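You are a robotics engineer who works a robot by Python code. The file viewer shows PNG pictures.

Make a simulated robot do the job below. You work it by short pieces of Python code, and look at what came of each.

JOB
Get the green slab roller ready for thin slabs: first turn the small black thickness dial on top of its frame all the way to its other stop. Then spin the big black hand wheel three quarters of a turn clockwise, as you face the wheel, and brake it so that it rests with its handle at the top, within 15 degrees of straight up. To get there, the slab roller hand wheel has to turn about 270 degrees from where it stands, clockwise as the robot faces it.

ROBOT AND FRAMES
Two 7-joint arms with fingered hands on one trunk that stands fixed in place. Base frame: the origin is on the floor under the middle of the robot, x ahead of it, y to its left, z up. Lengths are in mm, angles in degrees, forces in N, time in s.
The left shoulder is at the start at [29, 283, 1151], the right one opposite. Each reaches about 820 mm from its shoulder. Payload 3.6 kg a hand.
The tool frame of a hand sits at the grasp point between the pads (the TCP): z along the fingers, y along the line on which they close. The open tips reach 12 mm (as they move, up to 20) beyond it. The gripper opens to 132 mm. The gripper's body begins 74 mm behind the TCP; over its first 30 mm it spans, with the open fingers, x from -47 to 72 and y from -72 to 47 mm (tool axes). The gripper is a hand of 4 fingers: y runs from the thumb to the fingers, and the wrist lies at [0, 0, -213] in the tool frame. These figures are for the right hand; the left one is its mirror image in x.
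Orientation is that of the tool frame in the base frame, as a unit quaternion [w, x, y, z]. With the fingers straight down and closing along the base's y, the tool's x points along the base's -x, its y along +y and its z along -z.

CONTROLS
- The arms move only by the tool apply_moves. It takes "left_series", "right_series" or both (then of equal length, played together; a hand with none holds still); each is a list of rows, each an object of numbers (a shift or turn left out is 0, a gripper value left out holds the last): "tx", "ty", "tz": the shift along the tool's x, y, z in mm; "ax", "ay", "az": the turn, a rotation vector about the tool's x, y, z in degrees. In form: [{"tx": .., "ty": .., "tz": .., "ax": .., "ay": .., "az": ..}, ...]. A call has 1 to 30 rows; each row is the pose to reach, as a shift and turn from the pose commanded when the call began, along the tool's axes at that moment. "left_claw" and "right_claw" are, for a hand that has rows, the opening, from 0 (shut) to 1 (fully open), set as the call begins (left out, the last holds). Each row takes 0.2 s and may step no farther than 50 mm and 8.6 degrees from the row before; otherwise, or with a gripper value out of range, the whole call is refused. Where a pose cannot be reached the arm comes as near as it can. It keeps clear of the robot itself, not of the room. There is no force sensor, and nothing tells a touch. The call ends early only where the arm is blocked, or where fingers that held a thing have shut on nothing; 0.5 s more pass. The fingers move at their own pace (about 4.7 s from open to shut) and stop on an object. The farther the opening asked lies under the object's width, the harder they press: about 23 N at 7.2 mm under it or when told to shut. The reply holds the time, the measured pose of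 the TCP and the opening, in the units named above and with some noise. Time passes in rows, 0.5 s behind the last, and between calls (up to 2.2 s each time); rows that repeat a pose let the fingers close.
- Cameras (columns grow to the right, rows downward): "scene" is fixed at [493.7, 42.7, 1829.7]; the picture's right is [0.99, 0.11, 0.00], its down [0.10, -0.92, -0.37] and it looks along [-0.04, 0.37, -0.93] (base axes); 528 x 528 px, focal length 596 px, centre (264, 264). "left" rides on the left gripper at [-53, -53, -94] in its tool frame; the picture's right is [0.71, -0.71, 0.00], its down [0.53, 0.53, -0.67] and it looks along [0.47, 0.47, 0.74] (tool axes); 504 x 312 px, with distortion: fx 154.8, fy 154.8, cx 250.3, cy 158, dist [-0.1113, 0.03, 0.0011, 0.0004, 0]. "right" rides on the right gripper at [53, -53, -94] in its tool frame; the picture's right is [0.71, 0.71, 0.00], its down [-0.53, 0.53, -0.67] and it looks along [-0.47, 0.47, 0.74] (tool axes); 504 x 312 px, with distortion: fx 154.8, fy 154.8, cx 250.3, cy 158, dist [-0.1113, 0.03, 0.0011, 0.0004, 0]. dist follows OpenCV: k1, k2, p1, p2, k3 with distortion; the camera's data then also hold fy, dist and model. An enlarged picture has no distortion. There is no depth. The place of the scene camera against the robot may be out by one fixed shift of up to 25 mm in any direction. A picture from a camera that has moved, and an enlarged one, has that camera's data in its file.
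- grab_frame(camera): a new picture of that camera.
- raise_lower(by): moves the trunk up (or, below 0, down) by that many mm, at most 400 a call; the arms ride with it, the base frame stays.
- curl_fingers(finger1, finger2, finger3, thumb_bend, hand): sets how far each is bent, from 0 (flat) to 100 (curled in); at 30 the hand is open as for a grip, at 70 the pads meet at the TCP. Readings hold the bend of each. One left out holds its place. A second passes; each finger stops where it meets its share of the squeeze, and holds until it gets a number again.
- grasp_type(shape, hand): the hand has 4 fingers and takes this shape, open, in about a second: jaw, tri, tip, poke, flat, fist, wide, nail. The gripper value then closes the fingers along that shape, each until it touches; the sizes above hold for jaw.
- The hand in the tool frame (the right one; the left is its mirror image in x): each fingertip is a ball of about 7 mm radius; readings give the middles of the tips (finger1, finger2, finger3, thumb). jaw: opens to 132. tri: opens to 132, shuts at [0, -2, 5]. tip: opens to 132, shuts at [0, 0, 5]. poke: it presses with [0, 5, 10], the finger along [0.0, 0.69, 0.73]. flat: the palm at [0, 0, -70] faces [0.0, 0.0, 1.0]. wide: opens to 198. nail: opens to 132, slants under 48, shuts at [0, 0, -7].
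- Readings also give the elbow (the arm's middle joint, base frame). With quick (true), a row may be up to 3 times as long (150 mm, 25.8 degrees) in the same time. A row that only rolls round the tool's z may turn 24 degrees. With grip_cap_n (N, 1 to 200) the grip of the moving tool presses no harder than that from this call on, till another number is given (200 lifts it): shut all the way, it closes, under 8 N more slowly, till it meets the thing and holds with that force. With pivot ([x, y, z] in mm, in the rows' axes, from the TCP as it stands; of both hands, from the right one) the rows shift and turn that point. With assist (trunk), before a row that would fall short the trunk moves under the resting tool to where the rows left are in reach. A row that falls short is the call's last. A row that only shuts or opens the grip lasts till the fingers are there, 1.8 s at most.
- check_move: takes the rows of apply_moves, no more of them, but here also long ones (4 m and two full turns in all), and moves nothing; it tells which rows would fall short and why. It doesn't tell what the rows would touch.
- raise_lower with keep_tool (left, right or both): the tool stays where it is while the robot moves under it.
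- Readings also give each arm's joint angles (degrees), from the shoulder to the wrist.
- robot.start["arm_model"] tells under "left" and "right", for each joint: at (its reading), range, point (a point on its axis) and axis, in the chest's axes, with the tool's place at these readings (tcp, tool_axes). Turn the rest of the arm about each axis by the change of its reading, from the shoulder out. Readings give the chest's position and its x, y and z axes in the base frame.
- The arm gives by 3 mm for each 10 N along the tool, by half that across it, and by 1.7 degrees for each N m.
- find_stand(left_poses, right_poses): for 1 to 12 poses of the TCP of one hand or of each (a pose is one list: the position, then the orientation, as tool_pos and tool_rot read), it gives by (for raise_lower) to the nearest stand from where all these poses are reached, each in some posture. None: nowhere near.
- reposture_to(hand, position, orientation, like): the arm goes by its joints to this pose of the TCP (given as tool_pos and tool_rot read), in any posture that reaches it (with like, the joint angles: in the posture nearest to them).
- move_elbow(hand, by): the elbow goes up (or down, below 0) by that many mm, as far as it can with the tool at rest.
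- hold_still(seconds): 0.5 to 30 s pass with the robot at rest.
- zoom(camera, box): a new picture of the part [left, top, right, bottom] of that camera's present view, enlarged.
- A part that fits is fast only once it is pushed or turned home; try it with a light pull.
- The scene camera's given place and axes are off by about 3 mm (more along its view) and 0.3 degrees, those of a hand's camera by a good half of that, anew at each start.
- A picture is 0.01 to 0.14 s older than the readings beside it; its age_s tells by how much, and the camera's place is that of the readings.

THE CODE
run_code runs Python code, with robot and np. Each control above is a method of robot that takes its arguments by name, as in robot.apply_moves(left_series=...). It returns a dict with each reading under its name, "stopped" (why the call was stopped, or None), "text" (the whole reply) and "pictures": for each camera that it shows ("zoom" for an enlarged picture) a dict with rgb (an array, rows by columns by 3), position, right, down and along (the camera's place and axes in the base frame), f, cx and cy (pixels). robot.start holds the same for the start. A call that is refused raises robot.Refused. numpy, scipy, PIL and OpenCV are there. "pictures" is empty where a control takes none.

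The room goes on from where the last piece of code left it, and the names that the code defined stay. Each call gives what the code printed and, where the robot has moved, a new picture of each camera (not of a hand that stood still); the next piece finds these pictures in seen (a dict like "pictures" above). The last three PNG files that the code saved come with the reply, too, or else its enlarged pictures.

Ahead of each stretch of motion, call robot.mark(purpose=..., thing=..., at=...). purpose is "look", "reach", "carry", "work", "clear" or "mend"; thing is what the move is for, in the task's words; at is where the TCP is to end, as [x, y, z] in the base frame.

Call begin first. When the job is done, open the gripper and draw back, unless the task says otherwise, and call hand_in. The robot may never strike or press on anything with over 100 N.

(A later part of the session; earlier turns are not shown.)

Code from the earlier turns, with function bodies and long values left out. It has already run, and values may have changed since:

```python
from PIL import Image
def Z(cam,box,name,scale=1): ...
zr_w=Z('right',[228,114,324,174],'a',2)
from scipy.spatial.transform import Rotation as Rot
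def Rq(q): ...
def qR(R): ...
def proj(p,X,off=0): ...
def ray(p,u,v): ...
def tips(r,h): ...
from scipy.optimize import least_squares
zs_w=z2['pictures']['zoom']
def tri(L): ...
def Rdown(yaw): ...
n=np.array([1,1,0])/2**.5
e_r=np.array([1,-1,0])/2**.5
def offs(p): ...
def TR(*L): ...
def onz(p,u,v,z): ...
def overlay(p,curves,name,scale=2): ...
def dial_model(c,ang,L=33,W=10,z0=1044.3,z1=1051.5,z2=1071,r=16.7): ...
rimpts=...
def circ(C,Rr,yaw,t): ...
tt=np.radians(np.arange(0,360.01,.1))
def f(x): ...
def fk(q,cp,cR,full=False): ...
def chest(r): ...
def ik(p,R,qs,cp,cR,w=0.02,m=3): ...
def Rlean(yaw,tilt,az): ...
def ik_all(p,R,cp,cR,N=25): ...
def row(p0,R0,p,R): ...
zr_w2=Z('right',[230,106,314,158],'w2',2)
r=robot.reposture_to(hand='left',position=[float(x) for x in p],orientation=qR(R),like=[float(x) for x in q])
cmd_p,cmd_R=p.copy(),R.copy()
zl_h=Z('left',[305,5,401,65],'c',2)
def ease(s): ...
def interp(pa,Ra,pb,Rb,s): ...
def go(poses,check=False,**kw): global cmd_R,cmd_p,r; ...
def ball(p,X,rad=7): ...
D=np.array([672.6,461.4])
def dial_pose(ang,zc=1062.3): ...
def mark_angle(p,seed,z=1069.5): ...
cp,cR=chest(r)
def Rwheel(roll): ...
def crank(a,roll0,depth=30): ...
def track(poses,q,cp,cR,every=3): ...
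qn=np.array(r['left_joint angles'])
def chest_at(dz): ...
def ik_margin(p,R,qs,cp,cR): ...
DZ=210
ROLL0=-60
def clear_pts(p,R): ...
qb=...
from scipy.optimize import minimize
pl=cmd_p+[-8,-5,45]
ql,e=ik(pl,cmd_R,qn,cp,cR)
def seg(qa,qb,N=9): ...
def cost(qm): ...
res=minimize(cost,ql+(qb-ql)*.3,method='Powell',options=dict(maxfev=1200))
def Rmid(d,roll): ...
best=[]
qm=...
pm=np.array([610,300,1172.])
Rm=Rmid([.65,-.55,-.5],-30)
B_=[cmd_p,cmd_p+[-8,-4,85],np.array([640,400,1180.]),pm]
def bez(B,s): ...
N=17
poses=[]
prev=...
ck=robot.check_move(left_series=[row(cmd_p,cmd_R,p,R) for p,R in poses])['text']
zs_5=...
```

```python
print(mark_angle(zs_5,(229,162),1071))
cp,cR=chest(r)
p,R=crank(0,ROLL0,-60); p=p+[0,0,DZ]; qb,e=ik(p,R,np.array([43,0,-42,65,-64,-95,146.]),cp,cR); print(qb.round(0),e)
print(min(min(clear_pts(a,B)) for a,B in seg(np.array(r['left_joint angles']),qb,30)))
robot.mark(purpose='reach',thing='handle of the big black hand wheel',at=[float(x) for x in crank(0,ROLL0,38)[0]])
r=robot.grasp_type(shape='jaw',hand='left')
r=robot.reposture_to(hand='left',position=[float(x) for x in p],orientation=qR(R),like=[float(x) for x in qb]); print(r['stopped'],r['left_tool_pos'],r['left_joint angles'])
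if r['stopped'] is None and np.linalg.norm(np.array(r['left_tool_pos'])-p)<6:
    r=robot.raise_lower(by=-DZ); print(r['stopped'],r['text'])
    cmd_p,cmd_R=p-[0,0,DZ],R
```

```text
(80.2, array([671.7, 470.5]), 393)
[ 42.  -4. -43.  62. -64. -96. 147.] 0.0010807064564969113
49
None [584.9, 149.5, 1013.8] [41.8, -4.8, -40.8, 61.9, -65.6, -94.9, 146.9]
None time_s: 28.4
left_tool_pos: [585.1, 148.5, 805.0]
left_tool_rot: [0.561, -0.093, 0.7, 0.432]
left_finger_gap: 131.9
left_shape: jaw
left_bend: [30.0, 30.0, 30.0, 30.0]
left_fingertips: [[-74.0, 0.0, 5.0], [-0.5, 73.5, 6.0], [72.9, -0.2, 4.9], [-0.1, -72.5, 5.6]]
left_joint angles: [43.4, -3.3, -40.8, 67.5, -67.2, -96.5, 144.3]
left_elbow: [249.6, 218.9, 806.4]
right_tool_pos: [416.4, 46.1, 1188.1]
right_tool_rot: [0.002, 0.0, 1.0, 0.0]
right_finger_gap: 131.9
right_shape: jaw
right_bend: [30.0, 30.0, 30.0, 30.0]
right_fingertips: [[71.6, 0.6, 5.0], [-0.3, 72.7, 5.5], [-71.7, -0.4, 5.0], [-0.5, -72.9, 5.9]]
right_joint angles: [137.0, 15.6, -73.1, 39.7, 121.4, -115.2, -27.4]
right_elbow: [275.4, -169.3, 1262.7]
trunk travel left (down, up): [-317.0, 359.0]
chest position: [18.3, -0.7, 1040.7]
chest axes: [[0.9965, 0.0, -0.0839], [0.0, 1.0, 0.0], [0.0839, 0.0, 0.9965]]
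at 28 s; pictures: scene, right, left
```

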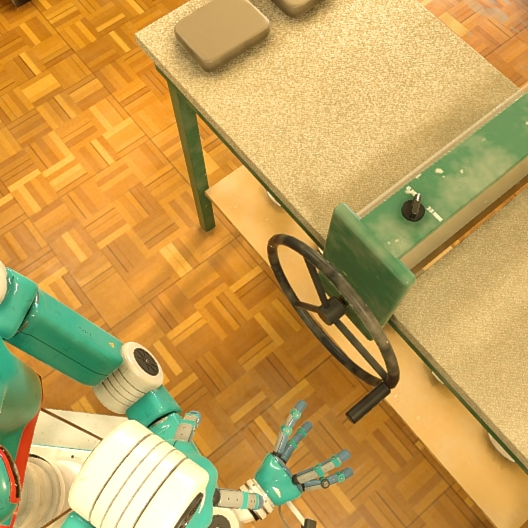

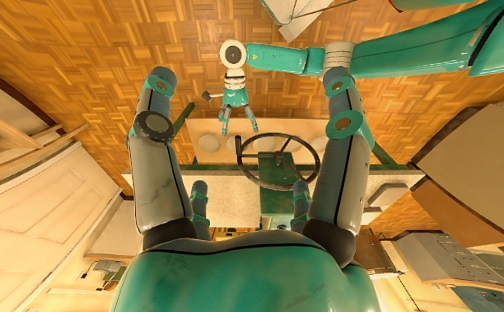

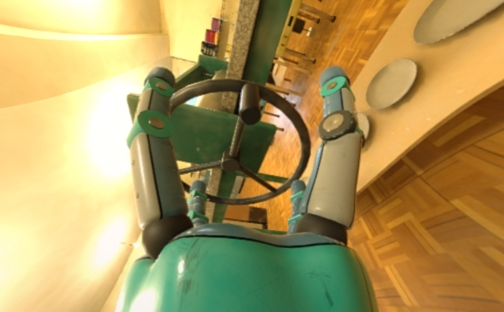

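```python
zl_w3=Z('left',[140,70,360,207],'a',3)
zl_h3=Z('left',[210,78,290,128],'b',2)
zr_w3=Z('right',[215,122,335,197],'c',2)
for p in (zl_w3,zl_h3,zr_w3): print({k:(v if k!='rgb' else v.shape) for k,v in p.items()})
```

```text
{'position': array([570.2,  30.5, 826.7]), 'right': array([ 0.1836, -0.1817, -0.9661]), 'down': array([-0.9806,  0.0348, -0.1929]), 'along': array([ 0.0686,  0.9828, -0.1718]), 'f': 325.7, 'cx': 253.0, 'cy': 202.5, 'age_s': 0.042, 'rgb': (313, 504, 3)}
{'position': array([570.2,  30.5, 826.7]), 'right': array([ 0.1836, -0.1817, -0.9661]), 'down': array([-0.9806,  0.0348, -0.1929]), 'along': array([ 0.0686,  0.9828, -0.1718]), 'f': 912.1, 'cx': 253.8, 'cy': 490.3, 'age_s': 0.042, 'rgb': (313, 504, 3)}
{'position': array([ 363.2,   -6. , 1282.2]), 'right': array([-7.087e-01,  7.055e-01, -4.000e-04]), 'down': array([0.5236, 0.5263, 0.67  ]), 'along': array([ 0.4729,  0.4746, -0.7424]), 'f': 620.2, 'cx': 147.1, 'cy': 150.3, 'age_s': 0.023, 'rgb': (313, 504, 3)}
at 28 s; pictures: a.png, b.png, c.png
```

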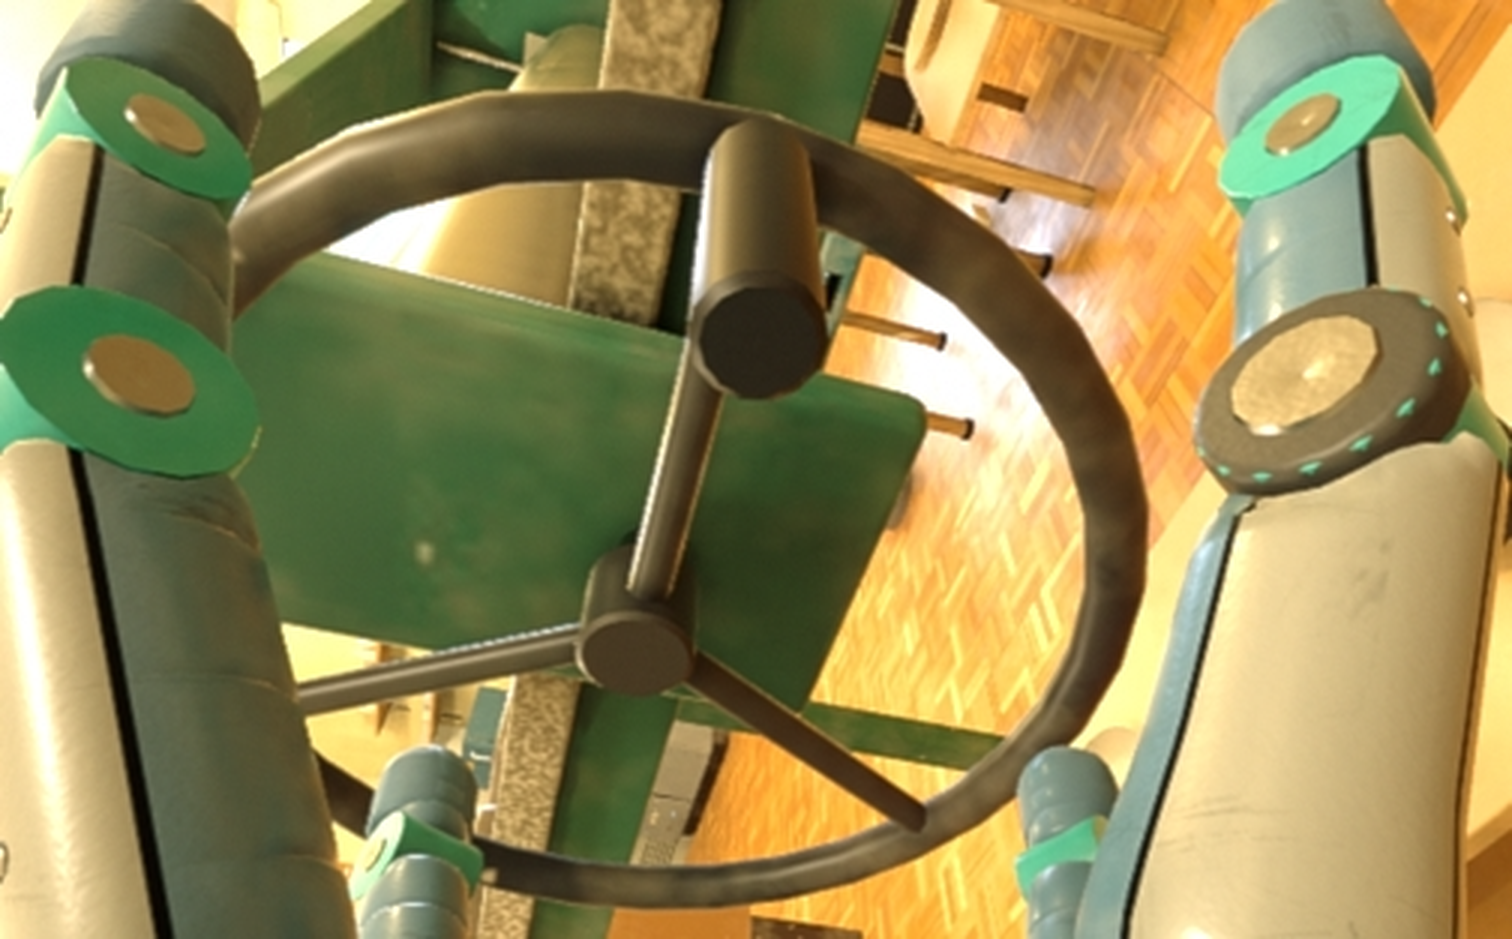

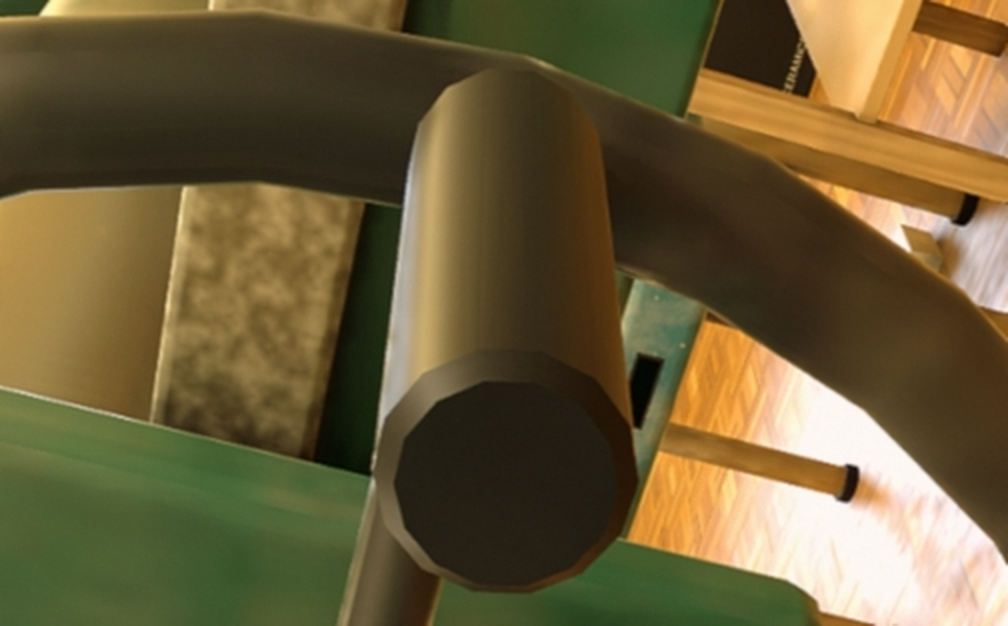

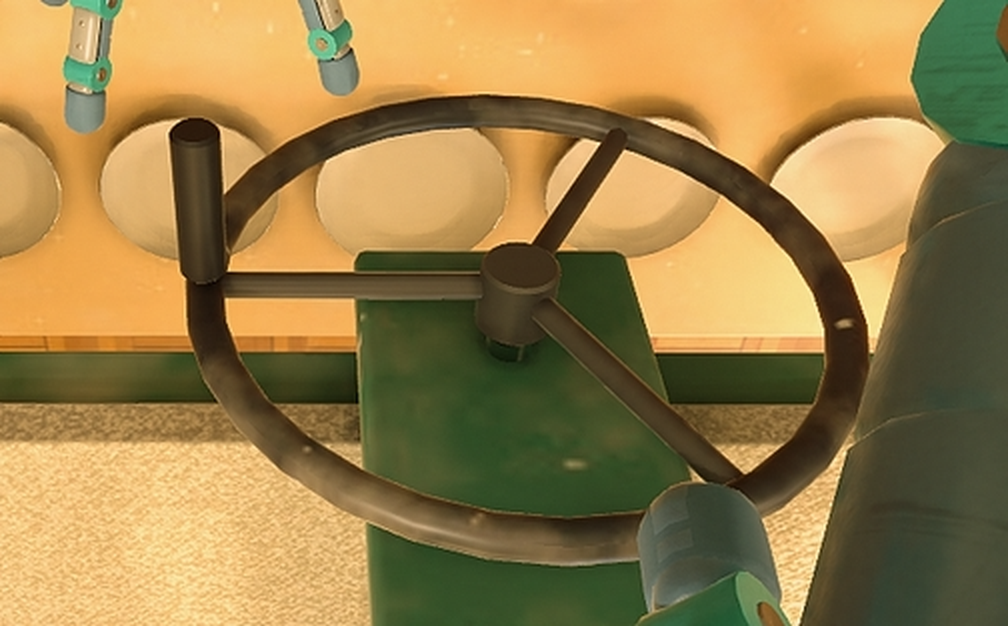

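```python
he,e1=TR((zs_w,261,514),(zr_w,123/2,97/2),(zr_w2,127/2,85/2),(zl_h,830/2,271/2),(zr_w3,195/2,131/2),(zl_h3,505/2,483/2),(zl_h3,505/2,483/2))
hub,e2=TR((zs_w,199,274),(zr_w,485/2,258/2),(zr_w2,505/2,261/2),(zr_w3,521/2,265/2),(zl_w3,635/3,655/3),(zl_w3,635/3,655/3))
for X,e in((he,e1),(hub,e2)): print(X.round(1),e,'n',round(X@n,1),'er',round(X@e_r,1))
print('dial er',D@e_r[:2])
rp=rimpts+[(zl_w3,np.array([(280,230),(390,162),(520,137),(640,137),(900,215),(1020,320),(1100,450),(1112,600),(1070,710),(985,787),(850,860),(700,886),(560,878)])/3),
(zr_w3,np.array([(480,111),(350,130),(260,190),(207,330),(250,425),(370,502),(550,541),(790,458),(846,350),(820,250),(740,172)])/2)]
def f(x):
    P=circ(x[:3],x[3],np.radians(x[4]),tt); out=[]
    for p,U in rp:
        o=p['position']+offs(p)
        for u in U:
            d=ray(p,*u); c=np.linalg.norm(np.cross(P-o,d),axis=1); i=min(c.argmin(),len(P)-2)
            m=np.cross(P[i+1]-P[i],d); out.append((P[i]-o)@m/np.linalg.norm(m))
    return np.array(out)
s=least_squares(f,[580,370,803,160,45],diff_step=1e-3); print(s.x.round(1),'n',s.x[:3]@n,'er',s.x[:3]@e_r,s.fun.round(1))
```

```text
[625.6 190.3 807. ] [1.8, 0.5, 2.0, 1.4, 1.7, 0.4, 0.4] n 576.9 er 307.8
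[569.3 360.8 807.1] [2.3, 0.9, 2.0, 1.4, 0.4, 0.4] n 657.7 er 147.5
dial er 149.34095218659886
[578.  368.9 808.  160.   45.7] n 669.5738079578759 er 147.89024568936333 [ 0.2 -0.7  0.5  0.4 -4.1 -3.8 -0.4  0.1 -0.2  0.4  1.3  2.2  2.1  1.7
 -0.2  1.9 -3.4 -5.5 -5.5 -1.8  2.  -1.3 -1.   2.7 -0.6 -0.5 -1.3 -2.5
 -0.7  2.3  3.4  2.3  0.   0.7  0.8 -0.2  1.1  0.1 -0.9 -2.3  1.1  0.5
  1.5  1.6  0.4 -0.7  4.   1.6 -2.4 -0.3 -0.1  3.2  0.4 -3.9 -5.6]
at 28 s; pictures: none, as the robot has not moved
```

```python
HE=np.array([625.7,190.2,807.]); WR=160.; DEP=38
cp,cR=chest(r)
for k in (1.0,0.95,0.9):
    def crk(a,d=DEP): return crank(a,ROLL0,d)[0],Rwheel(ROLL0+k*a)
    poses=[crk(0,-10),crk(0)]+[crk(a) for a in np.linspace(0,270,27)[1:]]+[crk(270,0),crk(270,-45)]
    print(k); go(poses,check=True)
k=1.0
poses=[crk(0,-10),crk(0)]+[crk(a) for a in np.linspace(0,270,27)[1:]]+[crk(270,0),crk(270,-45)]
q=np.array(r['left_joint angles']); rt=tips(r,'right')
for p,R in poses:
    q,e=ik(p,R,q,cp,cR,w=0.05); pts=fk(q,cp,cR,True)[2]
    print(p.round(0),q.round(0),round(e,1),pts[3].round(0),round(np.linalg.norm(rt-pts[5],axis=1).min()))
```

```text
1.0
left hand would fall short: row 20, 21, 22, 23, 24, 25, 26, 27, 28, 29, 30 (row 20: the arm would meet the robot's body; short by 9.0 mm and 110.0 degrees; another posture of the arm reaches the last pose; with assist the robot looks for a place from which the rows are in reach)
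left fingertips at the last pose, as now bent (base frame): [[440.0, 320.0, 1003.0], [459.0, 302.0, 904.0], [529.0, 230.0, 930.0], [511.0, 250.0, 1030.0]]
0.95
left hand would fall short: row 21, 22, 23, 24, 25, 26, 27, 28, 29, 30 (row 21: the arm would meet the robot's body; short by 9.0 mm and 102.0 degrees; another posture of the arm reaches the last pose; with assist the robot looks for a place from which the rows are in reach)
left fingertips at the last pose, as now bent (base frame): [[435.0, 325.0, 988.0], [470.0, 290.0, 897.0], [534.0, 226.0, 946.0], [500.0, 261.0, 1037.0]]
0.9
left hand would fall short: row 22, 23, 24, 25, 26, 27, 28, 29, 30 (row 22: the arm would meet the robot's body; short by 8.0 mm and 97.0 degrees; another posture of the arm reaches the last pose; with assist the robot looks for a place from which the rows are in reach)
left fingertips at the last pose, as now bent (base frame): [[433.0, 327.0, 971.0], [482.0, 279.0, 894.0], [536.0, 224.0, 963.0], [488.0, 273.0, 1040.0]]
[619. 183. 807.] [ 46.   0. -38.  64. -64. -91. 146.] 0.0 [259. 233. 815.] 377
[653. 217. 807.] [ 48.   3. -35.  59. -62. -86. 149.] 0.0 [275. 245. 827.] 377
[651. 219. 778.] [ 48.   3. -37.  53. -62. -85. 144.] 0.0 [273. 241. 826.] 406
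[645. 224. 750.] [ 48.   2. -39.  49. -61. -84. 139.] 0.0 [269. 241. 822.] 434
[636. 233. 724.] [ 46.   3. -41.  47. -61. -84. 132.] 0.0 [263. 243. 816.] 461
[624. 246. 701.] [ 44.   4. -43.  46. -61. -84. 125.] 0.0 [255. 251. 808.] 485
[609. 260. 681.] [ 41.   6. -45.  48. -61. -84. 117.] 0.0 [244. 265. 797.] 503
[592. 278. 665.] [ 37.   8. -46.  52. -61. -85. 108.] 0.0 [230. 283. 787.] 518
[573. 297. 654.] [ 34.  12. -48.  57. -60. -86.  98.] 0.0 [215. 305. 778.] 529
[553. 317. 648.] [ 30.  16. -50.  63. -59. -87.  87.] 0.0 [199. 330. 772.] 537
[533. 337. 647.] [ 27.  21. -51.  69. -58. -89.  77.] 0.0 [183. 357. 770.] 541
[512. 357. 652.] [ 24.  26. -53.  77. -57. -91.  66.] 0.0 [168. 385. 772.] 541
[493. 377. 661.] [ 22.  31. -54.  84. -56. -93.  55.] 0.0 [155. 412. 779.] 538
[475. 394. 675.] [ 20.  36. -55.  91. -54. -95.  44.] 0.0 [143. 439. 789.] 531
[459. 410. 694.] [ 19.  41. -56.  98. -52. -98.  33.] 0.0 [135. 464. 803.] 520
[446. 423. 716.] [  18.   47.  -57.  105.  -50. -101.   21.] 0.0 [131. 486. 820.] 506
[436. 433. 741.] [  19.   52.  -57.  112.  -47. -103.   10.] 0.0 [130. 506. 840.] 489
[430. 440. 769.] [  20.   56.  -58.  118.  -44. -106.   -1.] 0.0 [133. 522. 860.] 468
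[427. 443. 797.] [  22.   61.  -59.  124.  -41. -109.  -13.] 0.0 [139. 534. 881.] 446
[427. 443. 826.] [  26.   64.  -59.  128.  -38. -112.  -25.] 0.0 [150. 541. 901.] 420
[431. 438. 855.] [  25.   64.  -53.  132.  -37. -112.  -41.] 0.0 [149. 541. 901.] 393
[439. 430. 881.] [  25.   62.  -48.  134.  -36. -112.  -59.] 0.0 [154. 536. 895.] 365
[450. 419. 906.] [  27.   58.  -43.  134.  -36. -112.  -76.] 0.0 [166. 525. 884.] 336
[464. 405. 927.] [  30.   53.  -40.  133.  -37. -112.  -93.] 0.0 [183. 507. 873.] 307
[481. 389. 944.] [  33.   49.  -38.  131.  -38. -112. -109.] 0.0 [204. 487. 865.] 281
[499. 370. 957.] [  37.   44.  -37.  128.  -38. -112. -123.] 0.0 [227. 464. 861.] 257
[519. 351. 964.] [  41.   41.  -38.  123.  -39. -112. -135.] 0.0 [248. 443. 863.] 238
[539. 330. 967.] [  46.   37.  -40.  118.  -39. -112. -145.] 0.0 [268. 424. 869.] 226
[513. 303. 967.] [  41.   29.  -38.  122.  -50. -112. -154.] 0.0 [256. 386. 832.] 225
[481. 272. 967.] [  38.   19.  -38.  125.  -61. -112. -162.] 0.0 [242. 343. 804.] 229
at 28 s; pictures: scene
```

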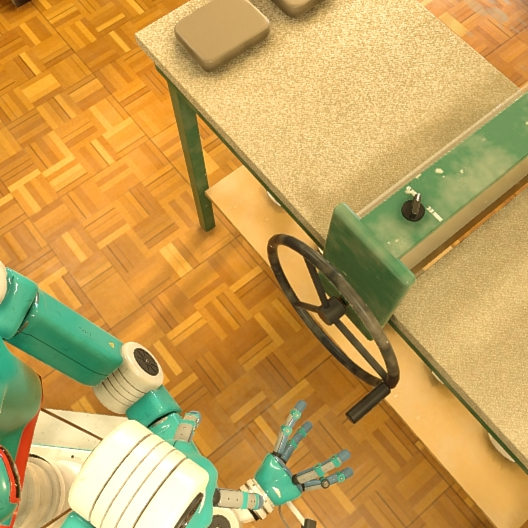

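```python
for k in (0.0,0.25,0.4,0.5,0.6):
    poses=[crk(0,-10),crk(0)]+[crk(a) for a in np.linspace(0,270,27)[1:]]+[crk(270,0),crk(270,-60)]
    print(k,robot.check_move(left_series=[row(cmd_p,cmd_R,p,R) for p,R in poses])['text'].split('\n')[0])
```

```text
0.0 every row is in reach
0.25 every row is in reach
0.4 every row is in reach
0.5 every row is in reach
0.6 every row is in reach
at 28 s; pictures: scene
```

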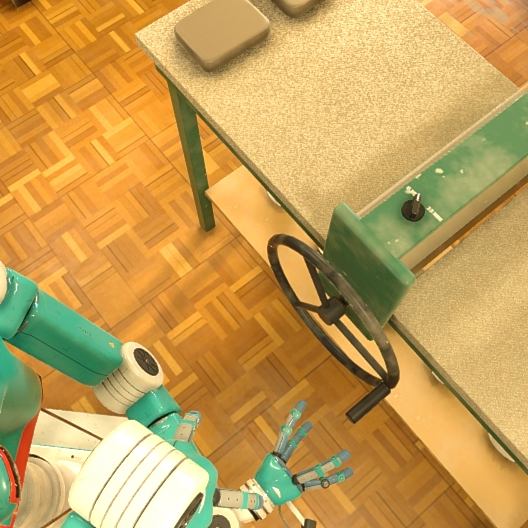

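```python
k=0.4
p,R=crk(0); pa=cmd_p.copy()
poses=[(pa+(p-pa)*ease(i/15),R) for i in range(1,16)]+[(p,R)]
robot.mark(purpose='reach',thing='handle of the big black hand wheel',at=[float(x) for x in p])
go(poses,left_claw=0.0,grip_cap_n=14)
zl_g=Z('left',[170,80,330,180],'a',2)
zr_g=Z('right',[205,112,325,187],'b',2)
```

```text
stopped None
time_s: 32.1
left_tool_pos: [653.5, 216.5, 806.8]
left_tool_rot: [0.56, -0.093, 0.701, 0.431]
left_finger_gap: 39.1
left_shape: jaw
left_bend: [59.0, 57.0, 60.0, 58.0]
left_fingertips: [[-24.4, 0.2, 4.6], [0.1, 26.5, 6.9], [23.7, 0.3, 4.6], [-0.8, -28.0, 5.7]]
left_joint angles: [48.3, 2.8, -34.3, 59.2, -62.4, -85.8, 148.4]
left_elbow: [274.8, 244.7, 825.7]
left joints allow a turn about the tool's z of: [360.0, -20.0]
trunk travel left (down, up): [-317.0, 359.0]
chest position: [18.4, -0.7, 1040.6]
chest axes: [[0.9965, 0.0, -0.084], [0.0, 1.0, 0.0], [0.084, 0.0, 0.9965]]
err [ 0.9 -0.6 -0.2] [-0.   0.   0.1]
at 32 s; pictures: scene, left, a.png, b.png
```

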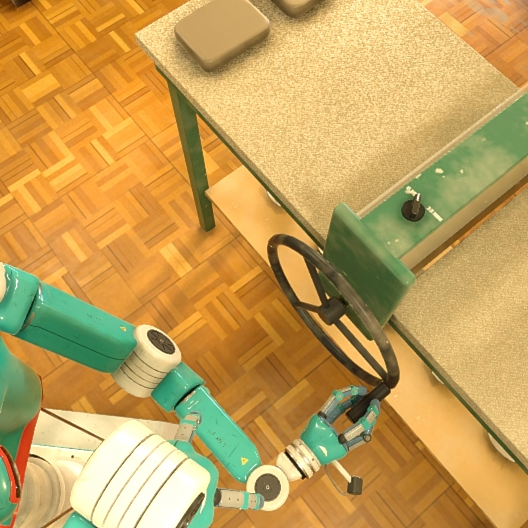

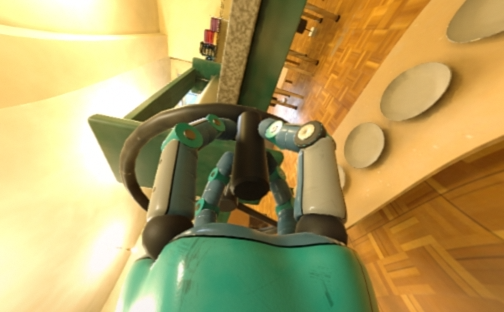

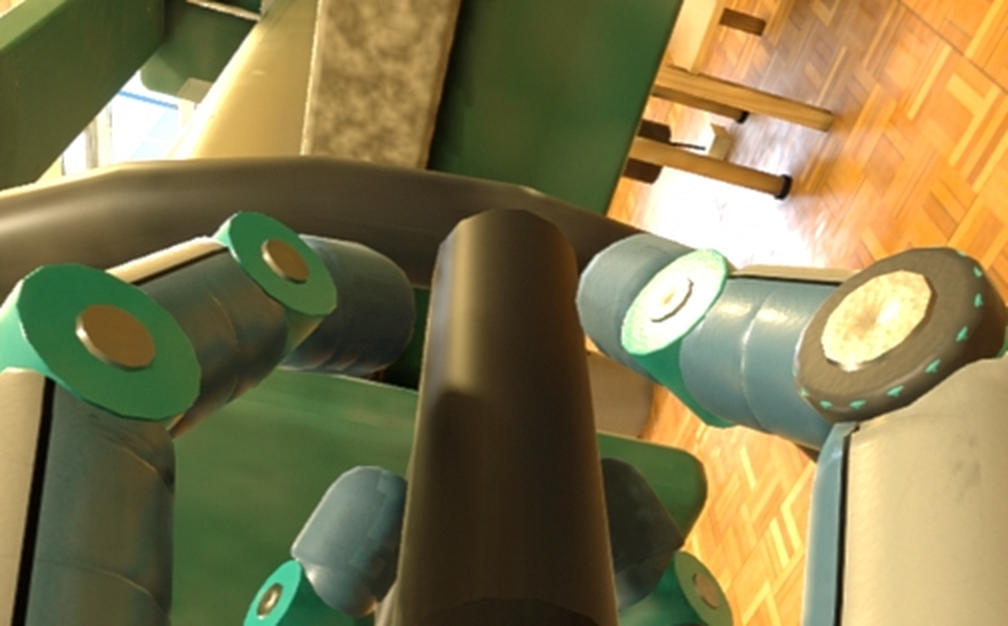

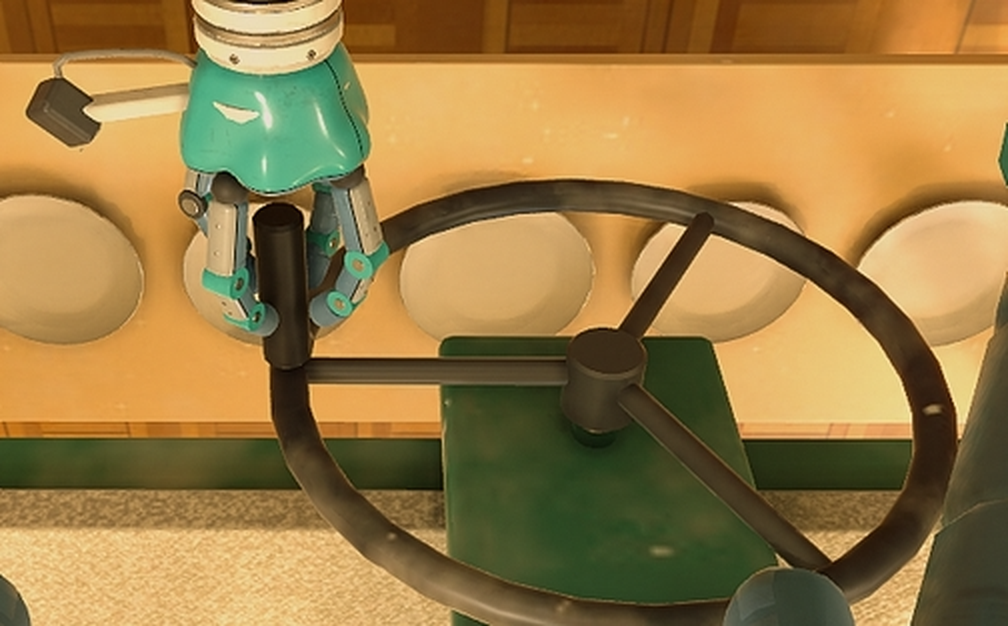

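```python
zl_g=Z('left',[170,80,330,180],'a',2)
v=np.array([ease(min(1,(i+.5)/6))*ease(min(1,(30-i-.5)/8)) for i in range(30)]); A=270*np.cumsum(v)/v.sum(); print(A.round(1))
poses=[crk(a) for a in A]; go(poses,check=True)
```

```text
[2.000e-01 2.100e+00 6.500e+00 1.380e+01 2.370e+01 3.520e+01 4.700e+01
 5.870e+01 7.040e+01 8.220e+01 9.390e+01 1.057e+02 1.174e+02 1.291e+02
 1.409e+02 1.526e+02 1.643e+02 1.761e+02 1.878e+02 1.996e+02 2.113e+02
 2.230e+02 2.347e+02 2.453e+02 2.543e+02 2.613e+02 2.661e+02 2.688e+02
 2.699e+02 2.700e+02]
every row is in reach
left fingertips at the last pose, as now bent (base frame): [[553.0, 325.0, 952.0], [554.0, 324.0, 980.0], [534.0, 342.0, 980.0], [533.0, 345.0, 954.0]]
at 32 s; pictures: scene, a.png
```

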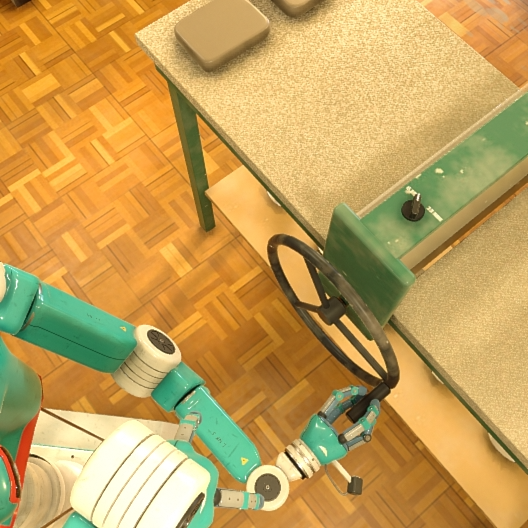

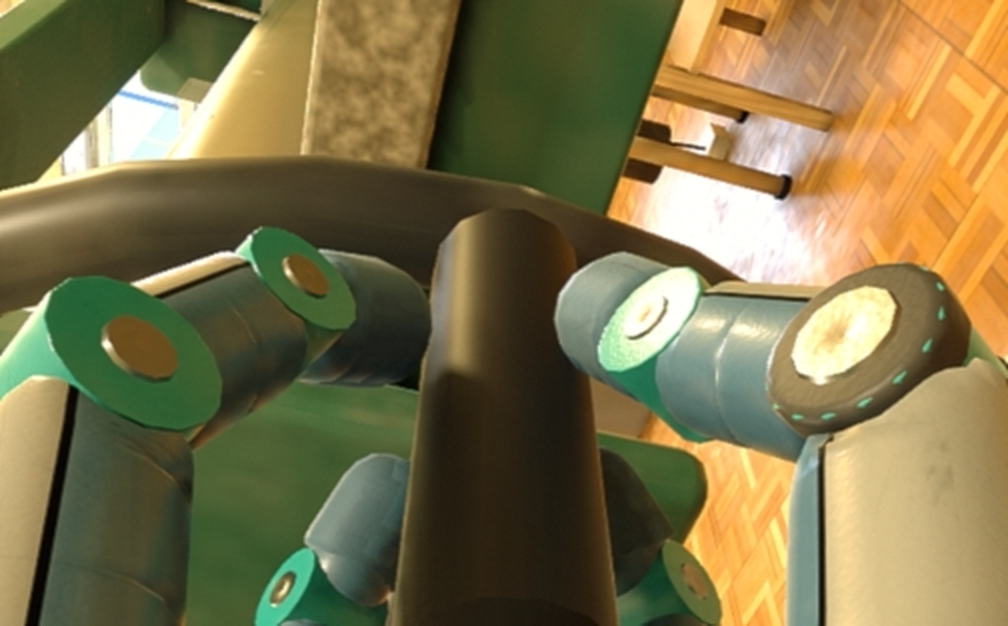

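```python
robot.mark(purpose='work',thing='big black hand wheel',at=[float(x) for x in poses[-1][0]])
go(poses)
zl_g=Z('left',[130,60,370,210],'a',2)
zs_6=Z('scene',[200,190,440,430],'b',2)
```

```text
stopped None
time_s: 38.9
left_tool_pos: [539.8, 329.1, 966.6]
left_tool_rot: [-0.017, 0.512, 0.487, 0.708]
left_finger_gap: 0.1
left_shape: jaw
left_bend: [69.0, 69.0, 69.0, 70.0]
left_fingertips: [[-7.5, -0.2, 6.5], [0.0, 6.6, 5.4], [7.4, -0.3, 6.0], [0.5, -7.0, 6.7]]
left_joint angles: [36.2, 21.6, -25.2, 117.8, -53.2, -97.7, 2.7]
left_elbow: [236.4, 362.5, 803.8]
left joints allow a turn about the tool's z of: [190.0, -170.0]
trunk travel left (down, up): [-317.0, 359.0]
chest position: [18.9, 0.3, 1039.6]
chest axes: [[0.9964, 0.0, -0.0842], [0.0, 1.0, -0.0001], [0.0842, 0.0001, 0.9964]]
err [ 0.4 -1.1 -0.4] [-0.  -0.2 -0.1]
at 39 s; pictures: scene, left, a.png, b.png
```

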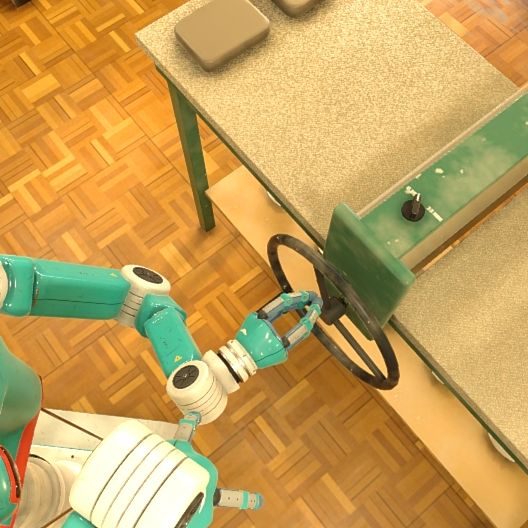

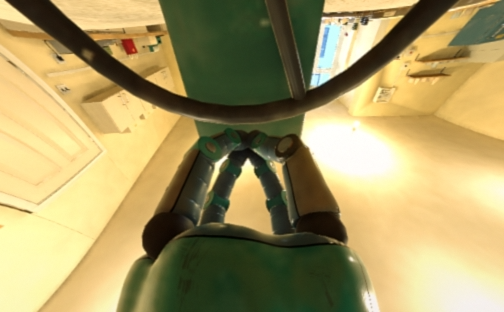

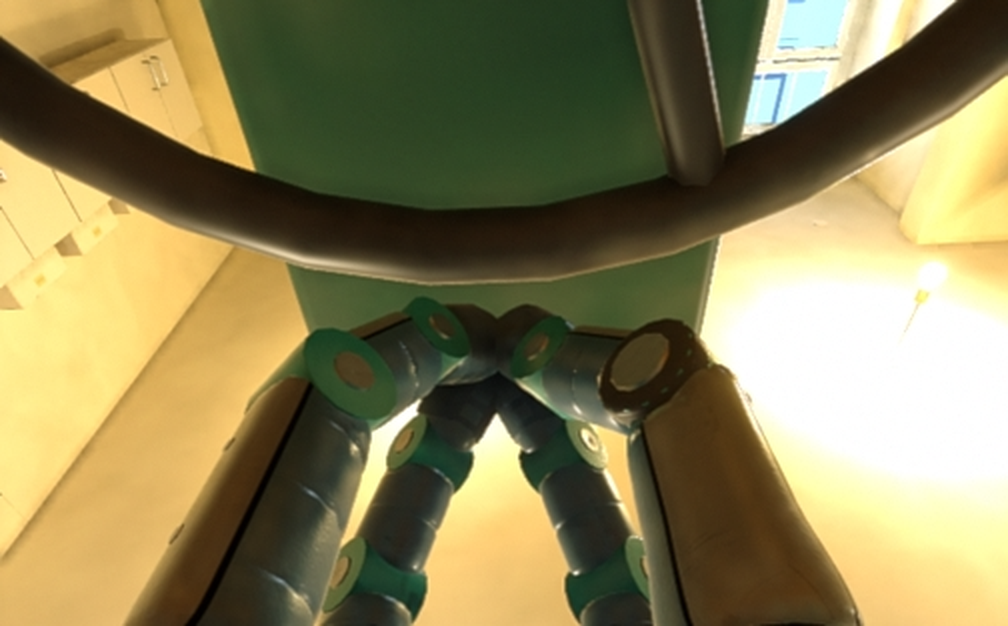

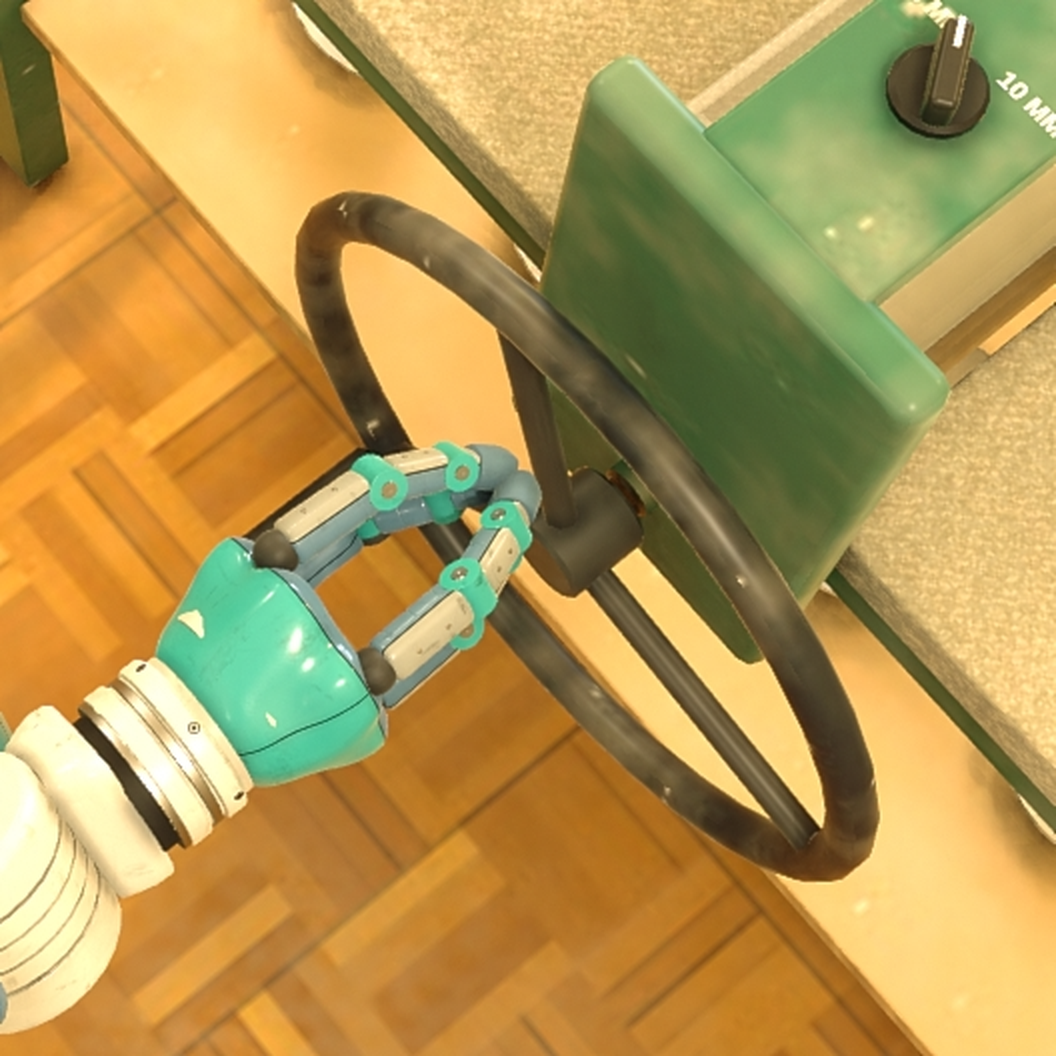

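```python
zr_7=Z('right',[205,92,345,192],'a',2)
zs_7=Z('scene',[200,190,440,430],'b',2)
g=robot.grab_frame(camera='left'); Image.fromarray(g['pictures']['left']['rgb']).resize((1008,624)).save('c.png')
def wheel_angle(p,u,v,ncoord):
    o=p['position']+offs(p); d=ray(p,u,v); X=o+d*(ncoord-o@n)/(d@n); a=X@e_r-147.8; b=807-X[2]
    return round(float(np.degrees(np.arctan2(b,a))%360),1),round(float(np.hypot(a,b)),1)
print(wheel_angle(zl_g,695/2,170/2,670),wheel_angle(zs_6,803/2,835/2,670),wheel_angle(zs_w,680/2,840/2,670))
```

```text
(251.4, 148.2) (9.3, 147.7) (3.4, 146.2)
at 39 s; pictures: a.png, b.png, c.png
```

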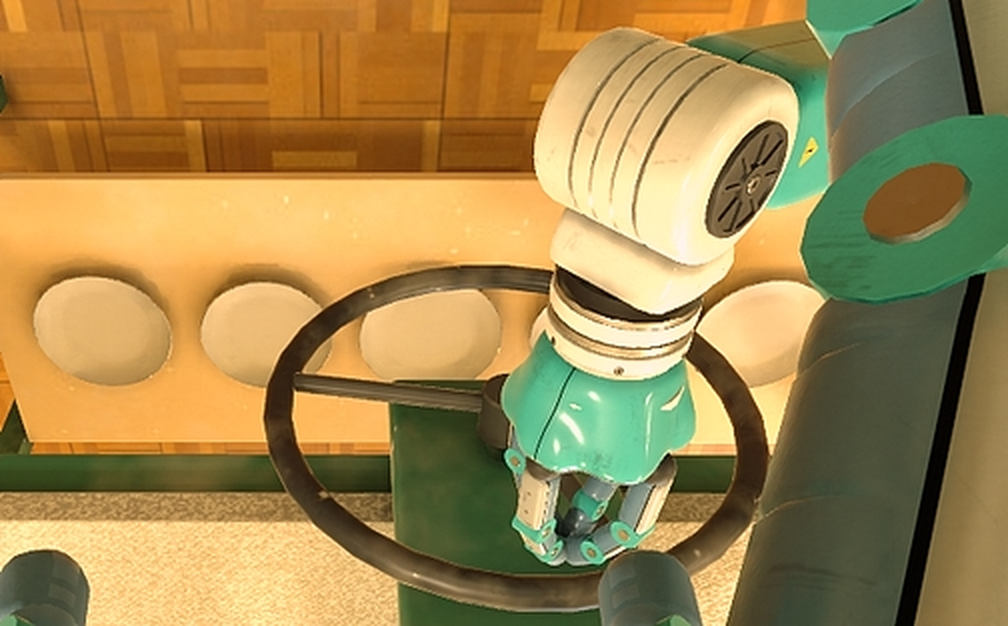

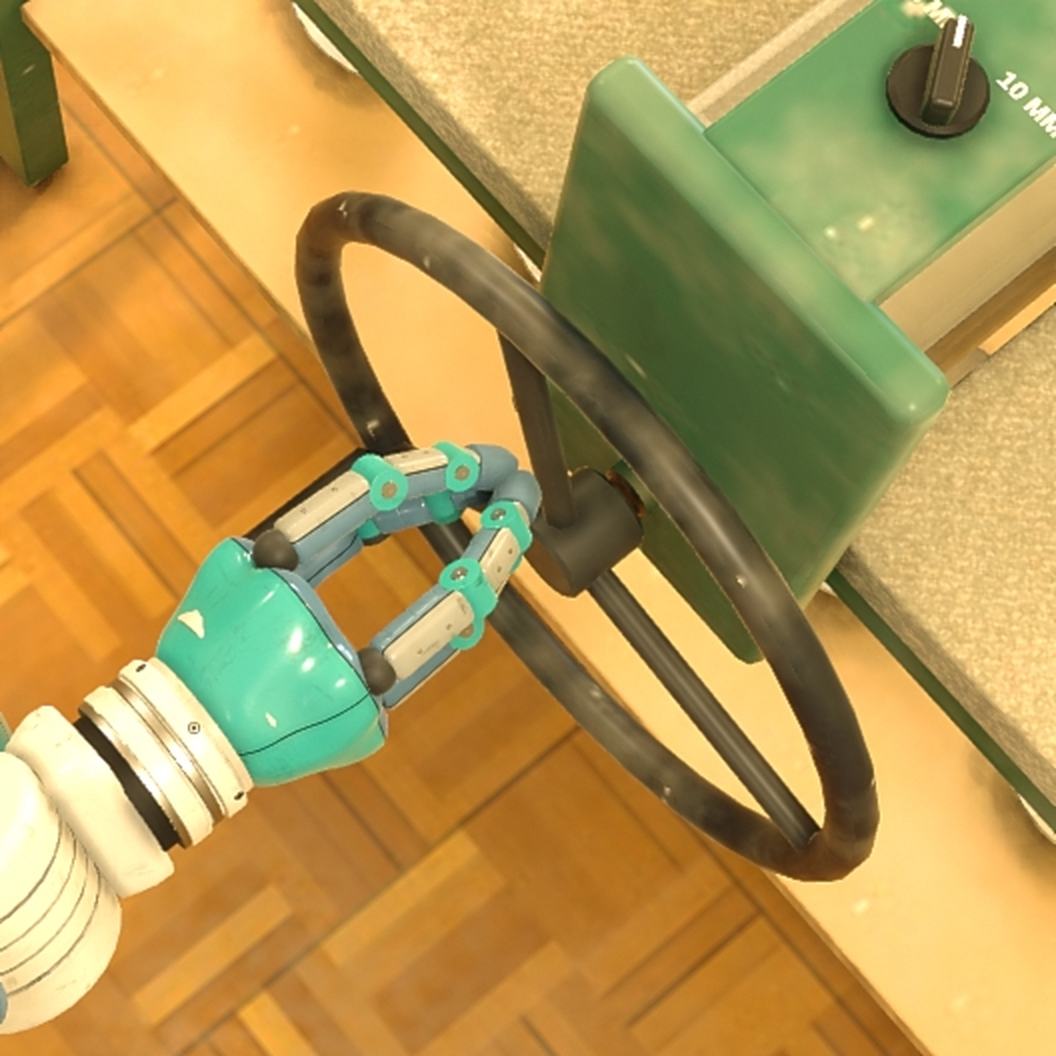

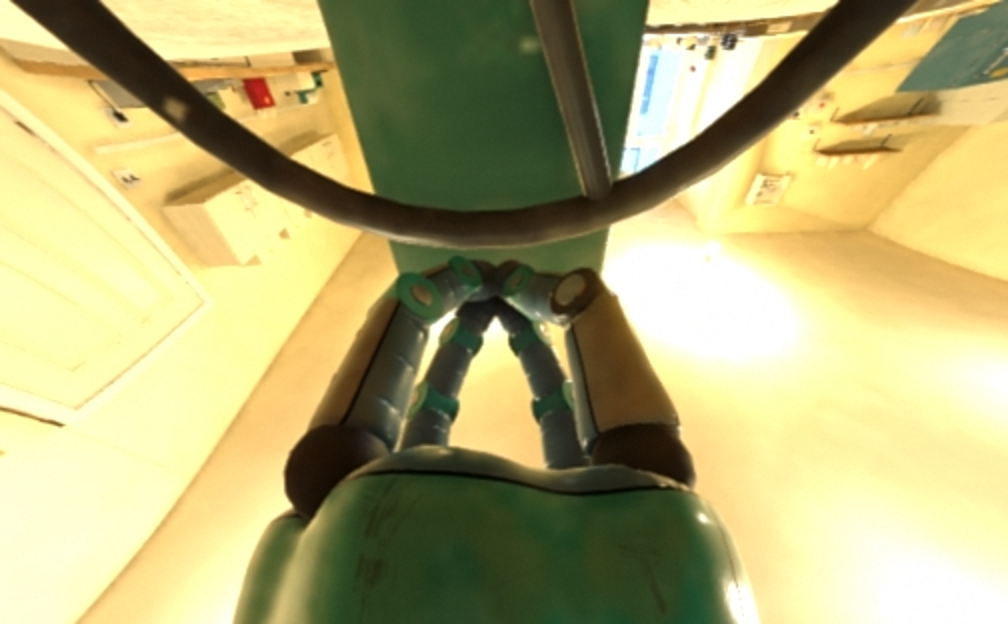

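```python
A0=131.
for ro in (-180,-90):
    def crk(a,d=DEP): return crank(a,0,d)[0],Rwheel(ro+a)
    pp,Rp=crk(A0,-35)
    B_=[cmd_p,cmd_p-45*n+0.25*(crk(A0)[0]-cmd_p),pp-25*n-0.15*(crk(A0)[0]-cmd_p),pp]
    way=[(bez(B_,s),interp(cmd_p,cmd_R,pp,Rp,s)[1]) for s in np.linspace(0,1,9)[1:]]
    poses=way+[crk(A0,0),crk(A0)]+[crk(a) for a in np.linspace(A0,270,17)[1:]]+[crk(270,0),crk(270,-30),crk(270,-60)]
    print(ro,robot.check_move(left_series=[row(cmd_p,cmd_R,p,R) for p,R in poses])['text'].split('\n')[0])
    track(poses,np.array(r['left_joint angles']),cp,cR,2)
```

```text
-180 every row is in reach
0 [519. 326. 937.] [ 30.  20. -27. 119. -58. -96.  17.] 0.0 elbow [205. 357. 782.]
2 [476. 324. 858.] [ 16.  17. -31. 120. -67. -90.  51.] 0.0 elbow [129. 356. 749.]
4 [437. 330. 775.] [  5.  18. -34. 114. -74. -86.  90.] 0.0 elbow [ 64. 360. 738.]
6 [415. 343. 708.] [ -1.  18. -35. 105. -79. -82. 127.] 0.0 elbow [ 32. 363. 738.]
8 [438. 378. 686.] [  1.  20. -32.  98. -76. -78. 145.] 0.0 elbow [ 45. 375. 741.]
10 [453. 416. 703.] [  2.  25. -28. 101. -70. -76. 135.] 0.0 elbow [ 52. 403. 752.]
12 [435. 434. 745.] [ -0.  32. -27. 112. -65. -79. 112.] 0.0 elbow [ 38. 434. 767.]
14 [427. 443. 791.] [ -0.  37. -27. 121. -59. -84.  89.] 0.0 elbow [ 41. 461. 783.]
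16 [429. 441. 840.] [  4.  42. -27. 129. -53. -90.  66.] 0.0 elbow [ 64. 481. 800.]
18 [441. 429. 885.] [ 12.  45. -28. 133. -47. -98.  43.] 0.0 elbow [105. 490. 816.]
20 [462. 408. 923.] [  22.   46.  -31.  133.  -43. -105.   21.] 0.0 elbow [159. 487. 834.]
22 [490. 380. 951.] [  34.   45.  -36.  130.  -39. -111.    2.] 0.0 elbow [212. 471. 855.]
24 [522. 347. 965.] [  42.   40.  -39.  122.  -39. -112.  -17.] 0.0 elbow [252. 440. 864.]
26 [513. 303. 967.] [  41.   29.  -38.  121.  -50. -112.  -34.] 0.0 elbow [256. 386. 832.]
28 [470. 261. 967.] [  37.   17.  -39.  125.  -65. -112.  -44.] 0.0 elbow [237. 329. 797.]
-90 every row is in reach
0 [519. 326. 937.] [ 31.  21. -28. 119. -56. -97.   7.] 0.0 elbow [209. 366. 787.]
2 [476. 324. 858.] [ 19.  22. -35. 120. -64. -96.  20.] 0.0 elbow [145. 377. 760.]
4 [437. 330. 775.] [  9.  24. -40. 114. -70. -94.  36.] 0.0 elbow [ 88. 388. 750.]
6 [415. 343. 708.] [  4.  25. -43. 105. -73. -91.  51.] 0.0 elbow [ 60. 393. 748.]
8 [438. 378. 686.] [  6.  27. -40.  99. -69. -87.  57.] 0.0 elbow [ 71. 406. 755.]
10 [453. 416. 703.] [  7.  33. -37. 101. -64. -85.  48.] 0.0 elbow [ 77. 435. 770.]
12 [435. 434. 745.] [  5.  40. -37. 112. -59. -88.  27.] 0.0 elbow [ 67. 469. 791.]
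14 [427. 443. 791.] [  6.  47. -36. 122. -54. -94.   6.] 0.0 elbow [ 73. 497. 815.]
16 [429. 441. 840.] [  10.   52.  -37.  129.  -48. -100.  -16.] 0.0 elbow [ 95. 515. 838.]
18 [441. 429. 885.] [  19.   55.  -38.  133.  -41. -106.  -38.] 0.0 elbow [133. 520. 858.]
20 [462. 408. 923.] [  29.   54.  -40.  134.  -37. -112.  -60.] 0.0 elbow [180. 511. 875.]
22 [490. 380. 951.] [  35.   46.  -37.  130.  -38. -112.  -86.] 0.0 elbow [215. 476. 862.]
24 [522. 347. 965.] [  42.   40.  -39.  122.  -39. -112. -107.] 0.0 elbow [252. 440. 864.]
26 [513. 303. 967.] [  41.   29.  -38.  122.  -50. -112. -124.] 0.0 elbow [256. 386. 832.]
28 [470. 261. 967.] [  37.   17.  -39.  125.  -65. -112. -134.] 0.0 elbow [237. 329. 797.]
at 39 s; pictures: scene
```

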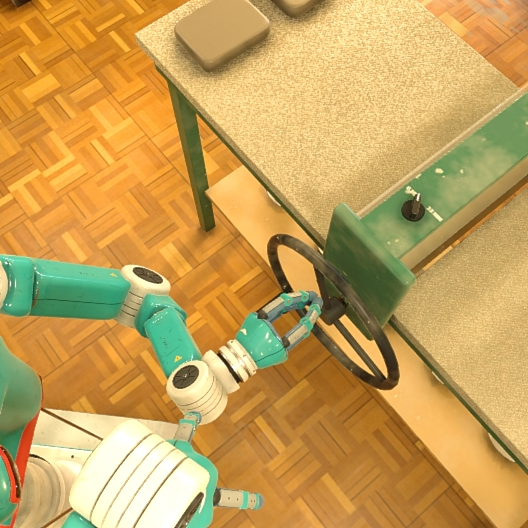

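```python
ro=-180
pp,Rp=crk(A0,-35)
B_=[cmd_p,cmd_p-45*n+0.25*(crk(A0)[0]-cmd_p),pp-25*n-0.15*(crk(A0)[0]-cmd_p),pp]
N=15; S=[0.5*i/N+0.5*ease(i/N) for i in range(1,N+1)]
poses=[(bez(B_,s),interp(cmd_p,cmd_R,pp,Rp,s)[1]) for s in S]
print([(round(p@n-577),round(np.linalg.norm(np.cross(p-pp,n)))) for p,R in poses])
robot.mark(purpose='mend',thing='handle of the big black hand wheel',at=[float(x) for x in crk(A0)[0]])
go(poses,left_claw=0.55,grip_cap_n=200)
zl_8=Z('left',[200,80,300,142],'a',2)
zs_8=Z('scene',[220,250,340,370],'b',2)
zr_8=Z('right',[250,100,330,150],'c',2)
```

```text
[(33, 290), (26, 277), (17, 259), (8, 237), (-2, 212), (-12, 183), (-21, 154), (-29, 124), (-35, 95), (-39, 69), (-41, 47), (-41, 29), (-40, 15), (-38, 6), (-35, 0)]
stopped None
time_s: 42.3
left_tool_pos: [412.8, 354.4, 687.6]
left_tool_rot: [0.519, -0.025, 0.706, 0.48]
left_finger_gap: 73.0
left_shape: jaw
left_bend: [48.0, 48.0, 48.0, 48.0]
left_fingertips: [[-43.3, -0.4, 5.9], [-0.2, 43.7, 5.7], [42.7, -0.4, 4.8], [0.1, -42.7, 5.9]]
left_joint angles: [-2.6, 16.8, -32.8, 101.5, -80.9, -78.7, 143.1]
left_elbow: [23.8, 356.6, 735.3]
left joints allow a turn about the tool's z of: [330.0, -30.0]
trunk travel left (down, up): [-317.0, 359.0]
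chest position: [18.6, 0.3, 1039.8]
chest axes: [[0.9965, 0.0, -0.0839], [0.0, 1.0, 0.0], [0.0839, 0.0, 0.9965]]
err [-0.8  1.6  1.4] [-0.2 -0.2 -0.2]
at 42 s; pictures: scene, left, a.png, b.png, c.png
```

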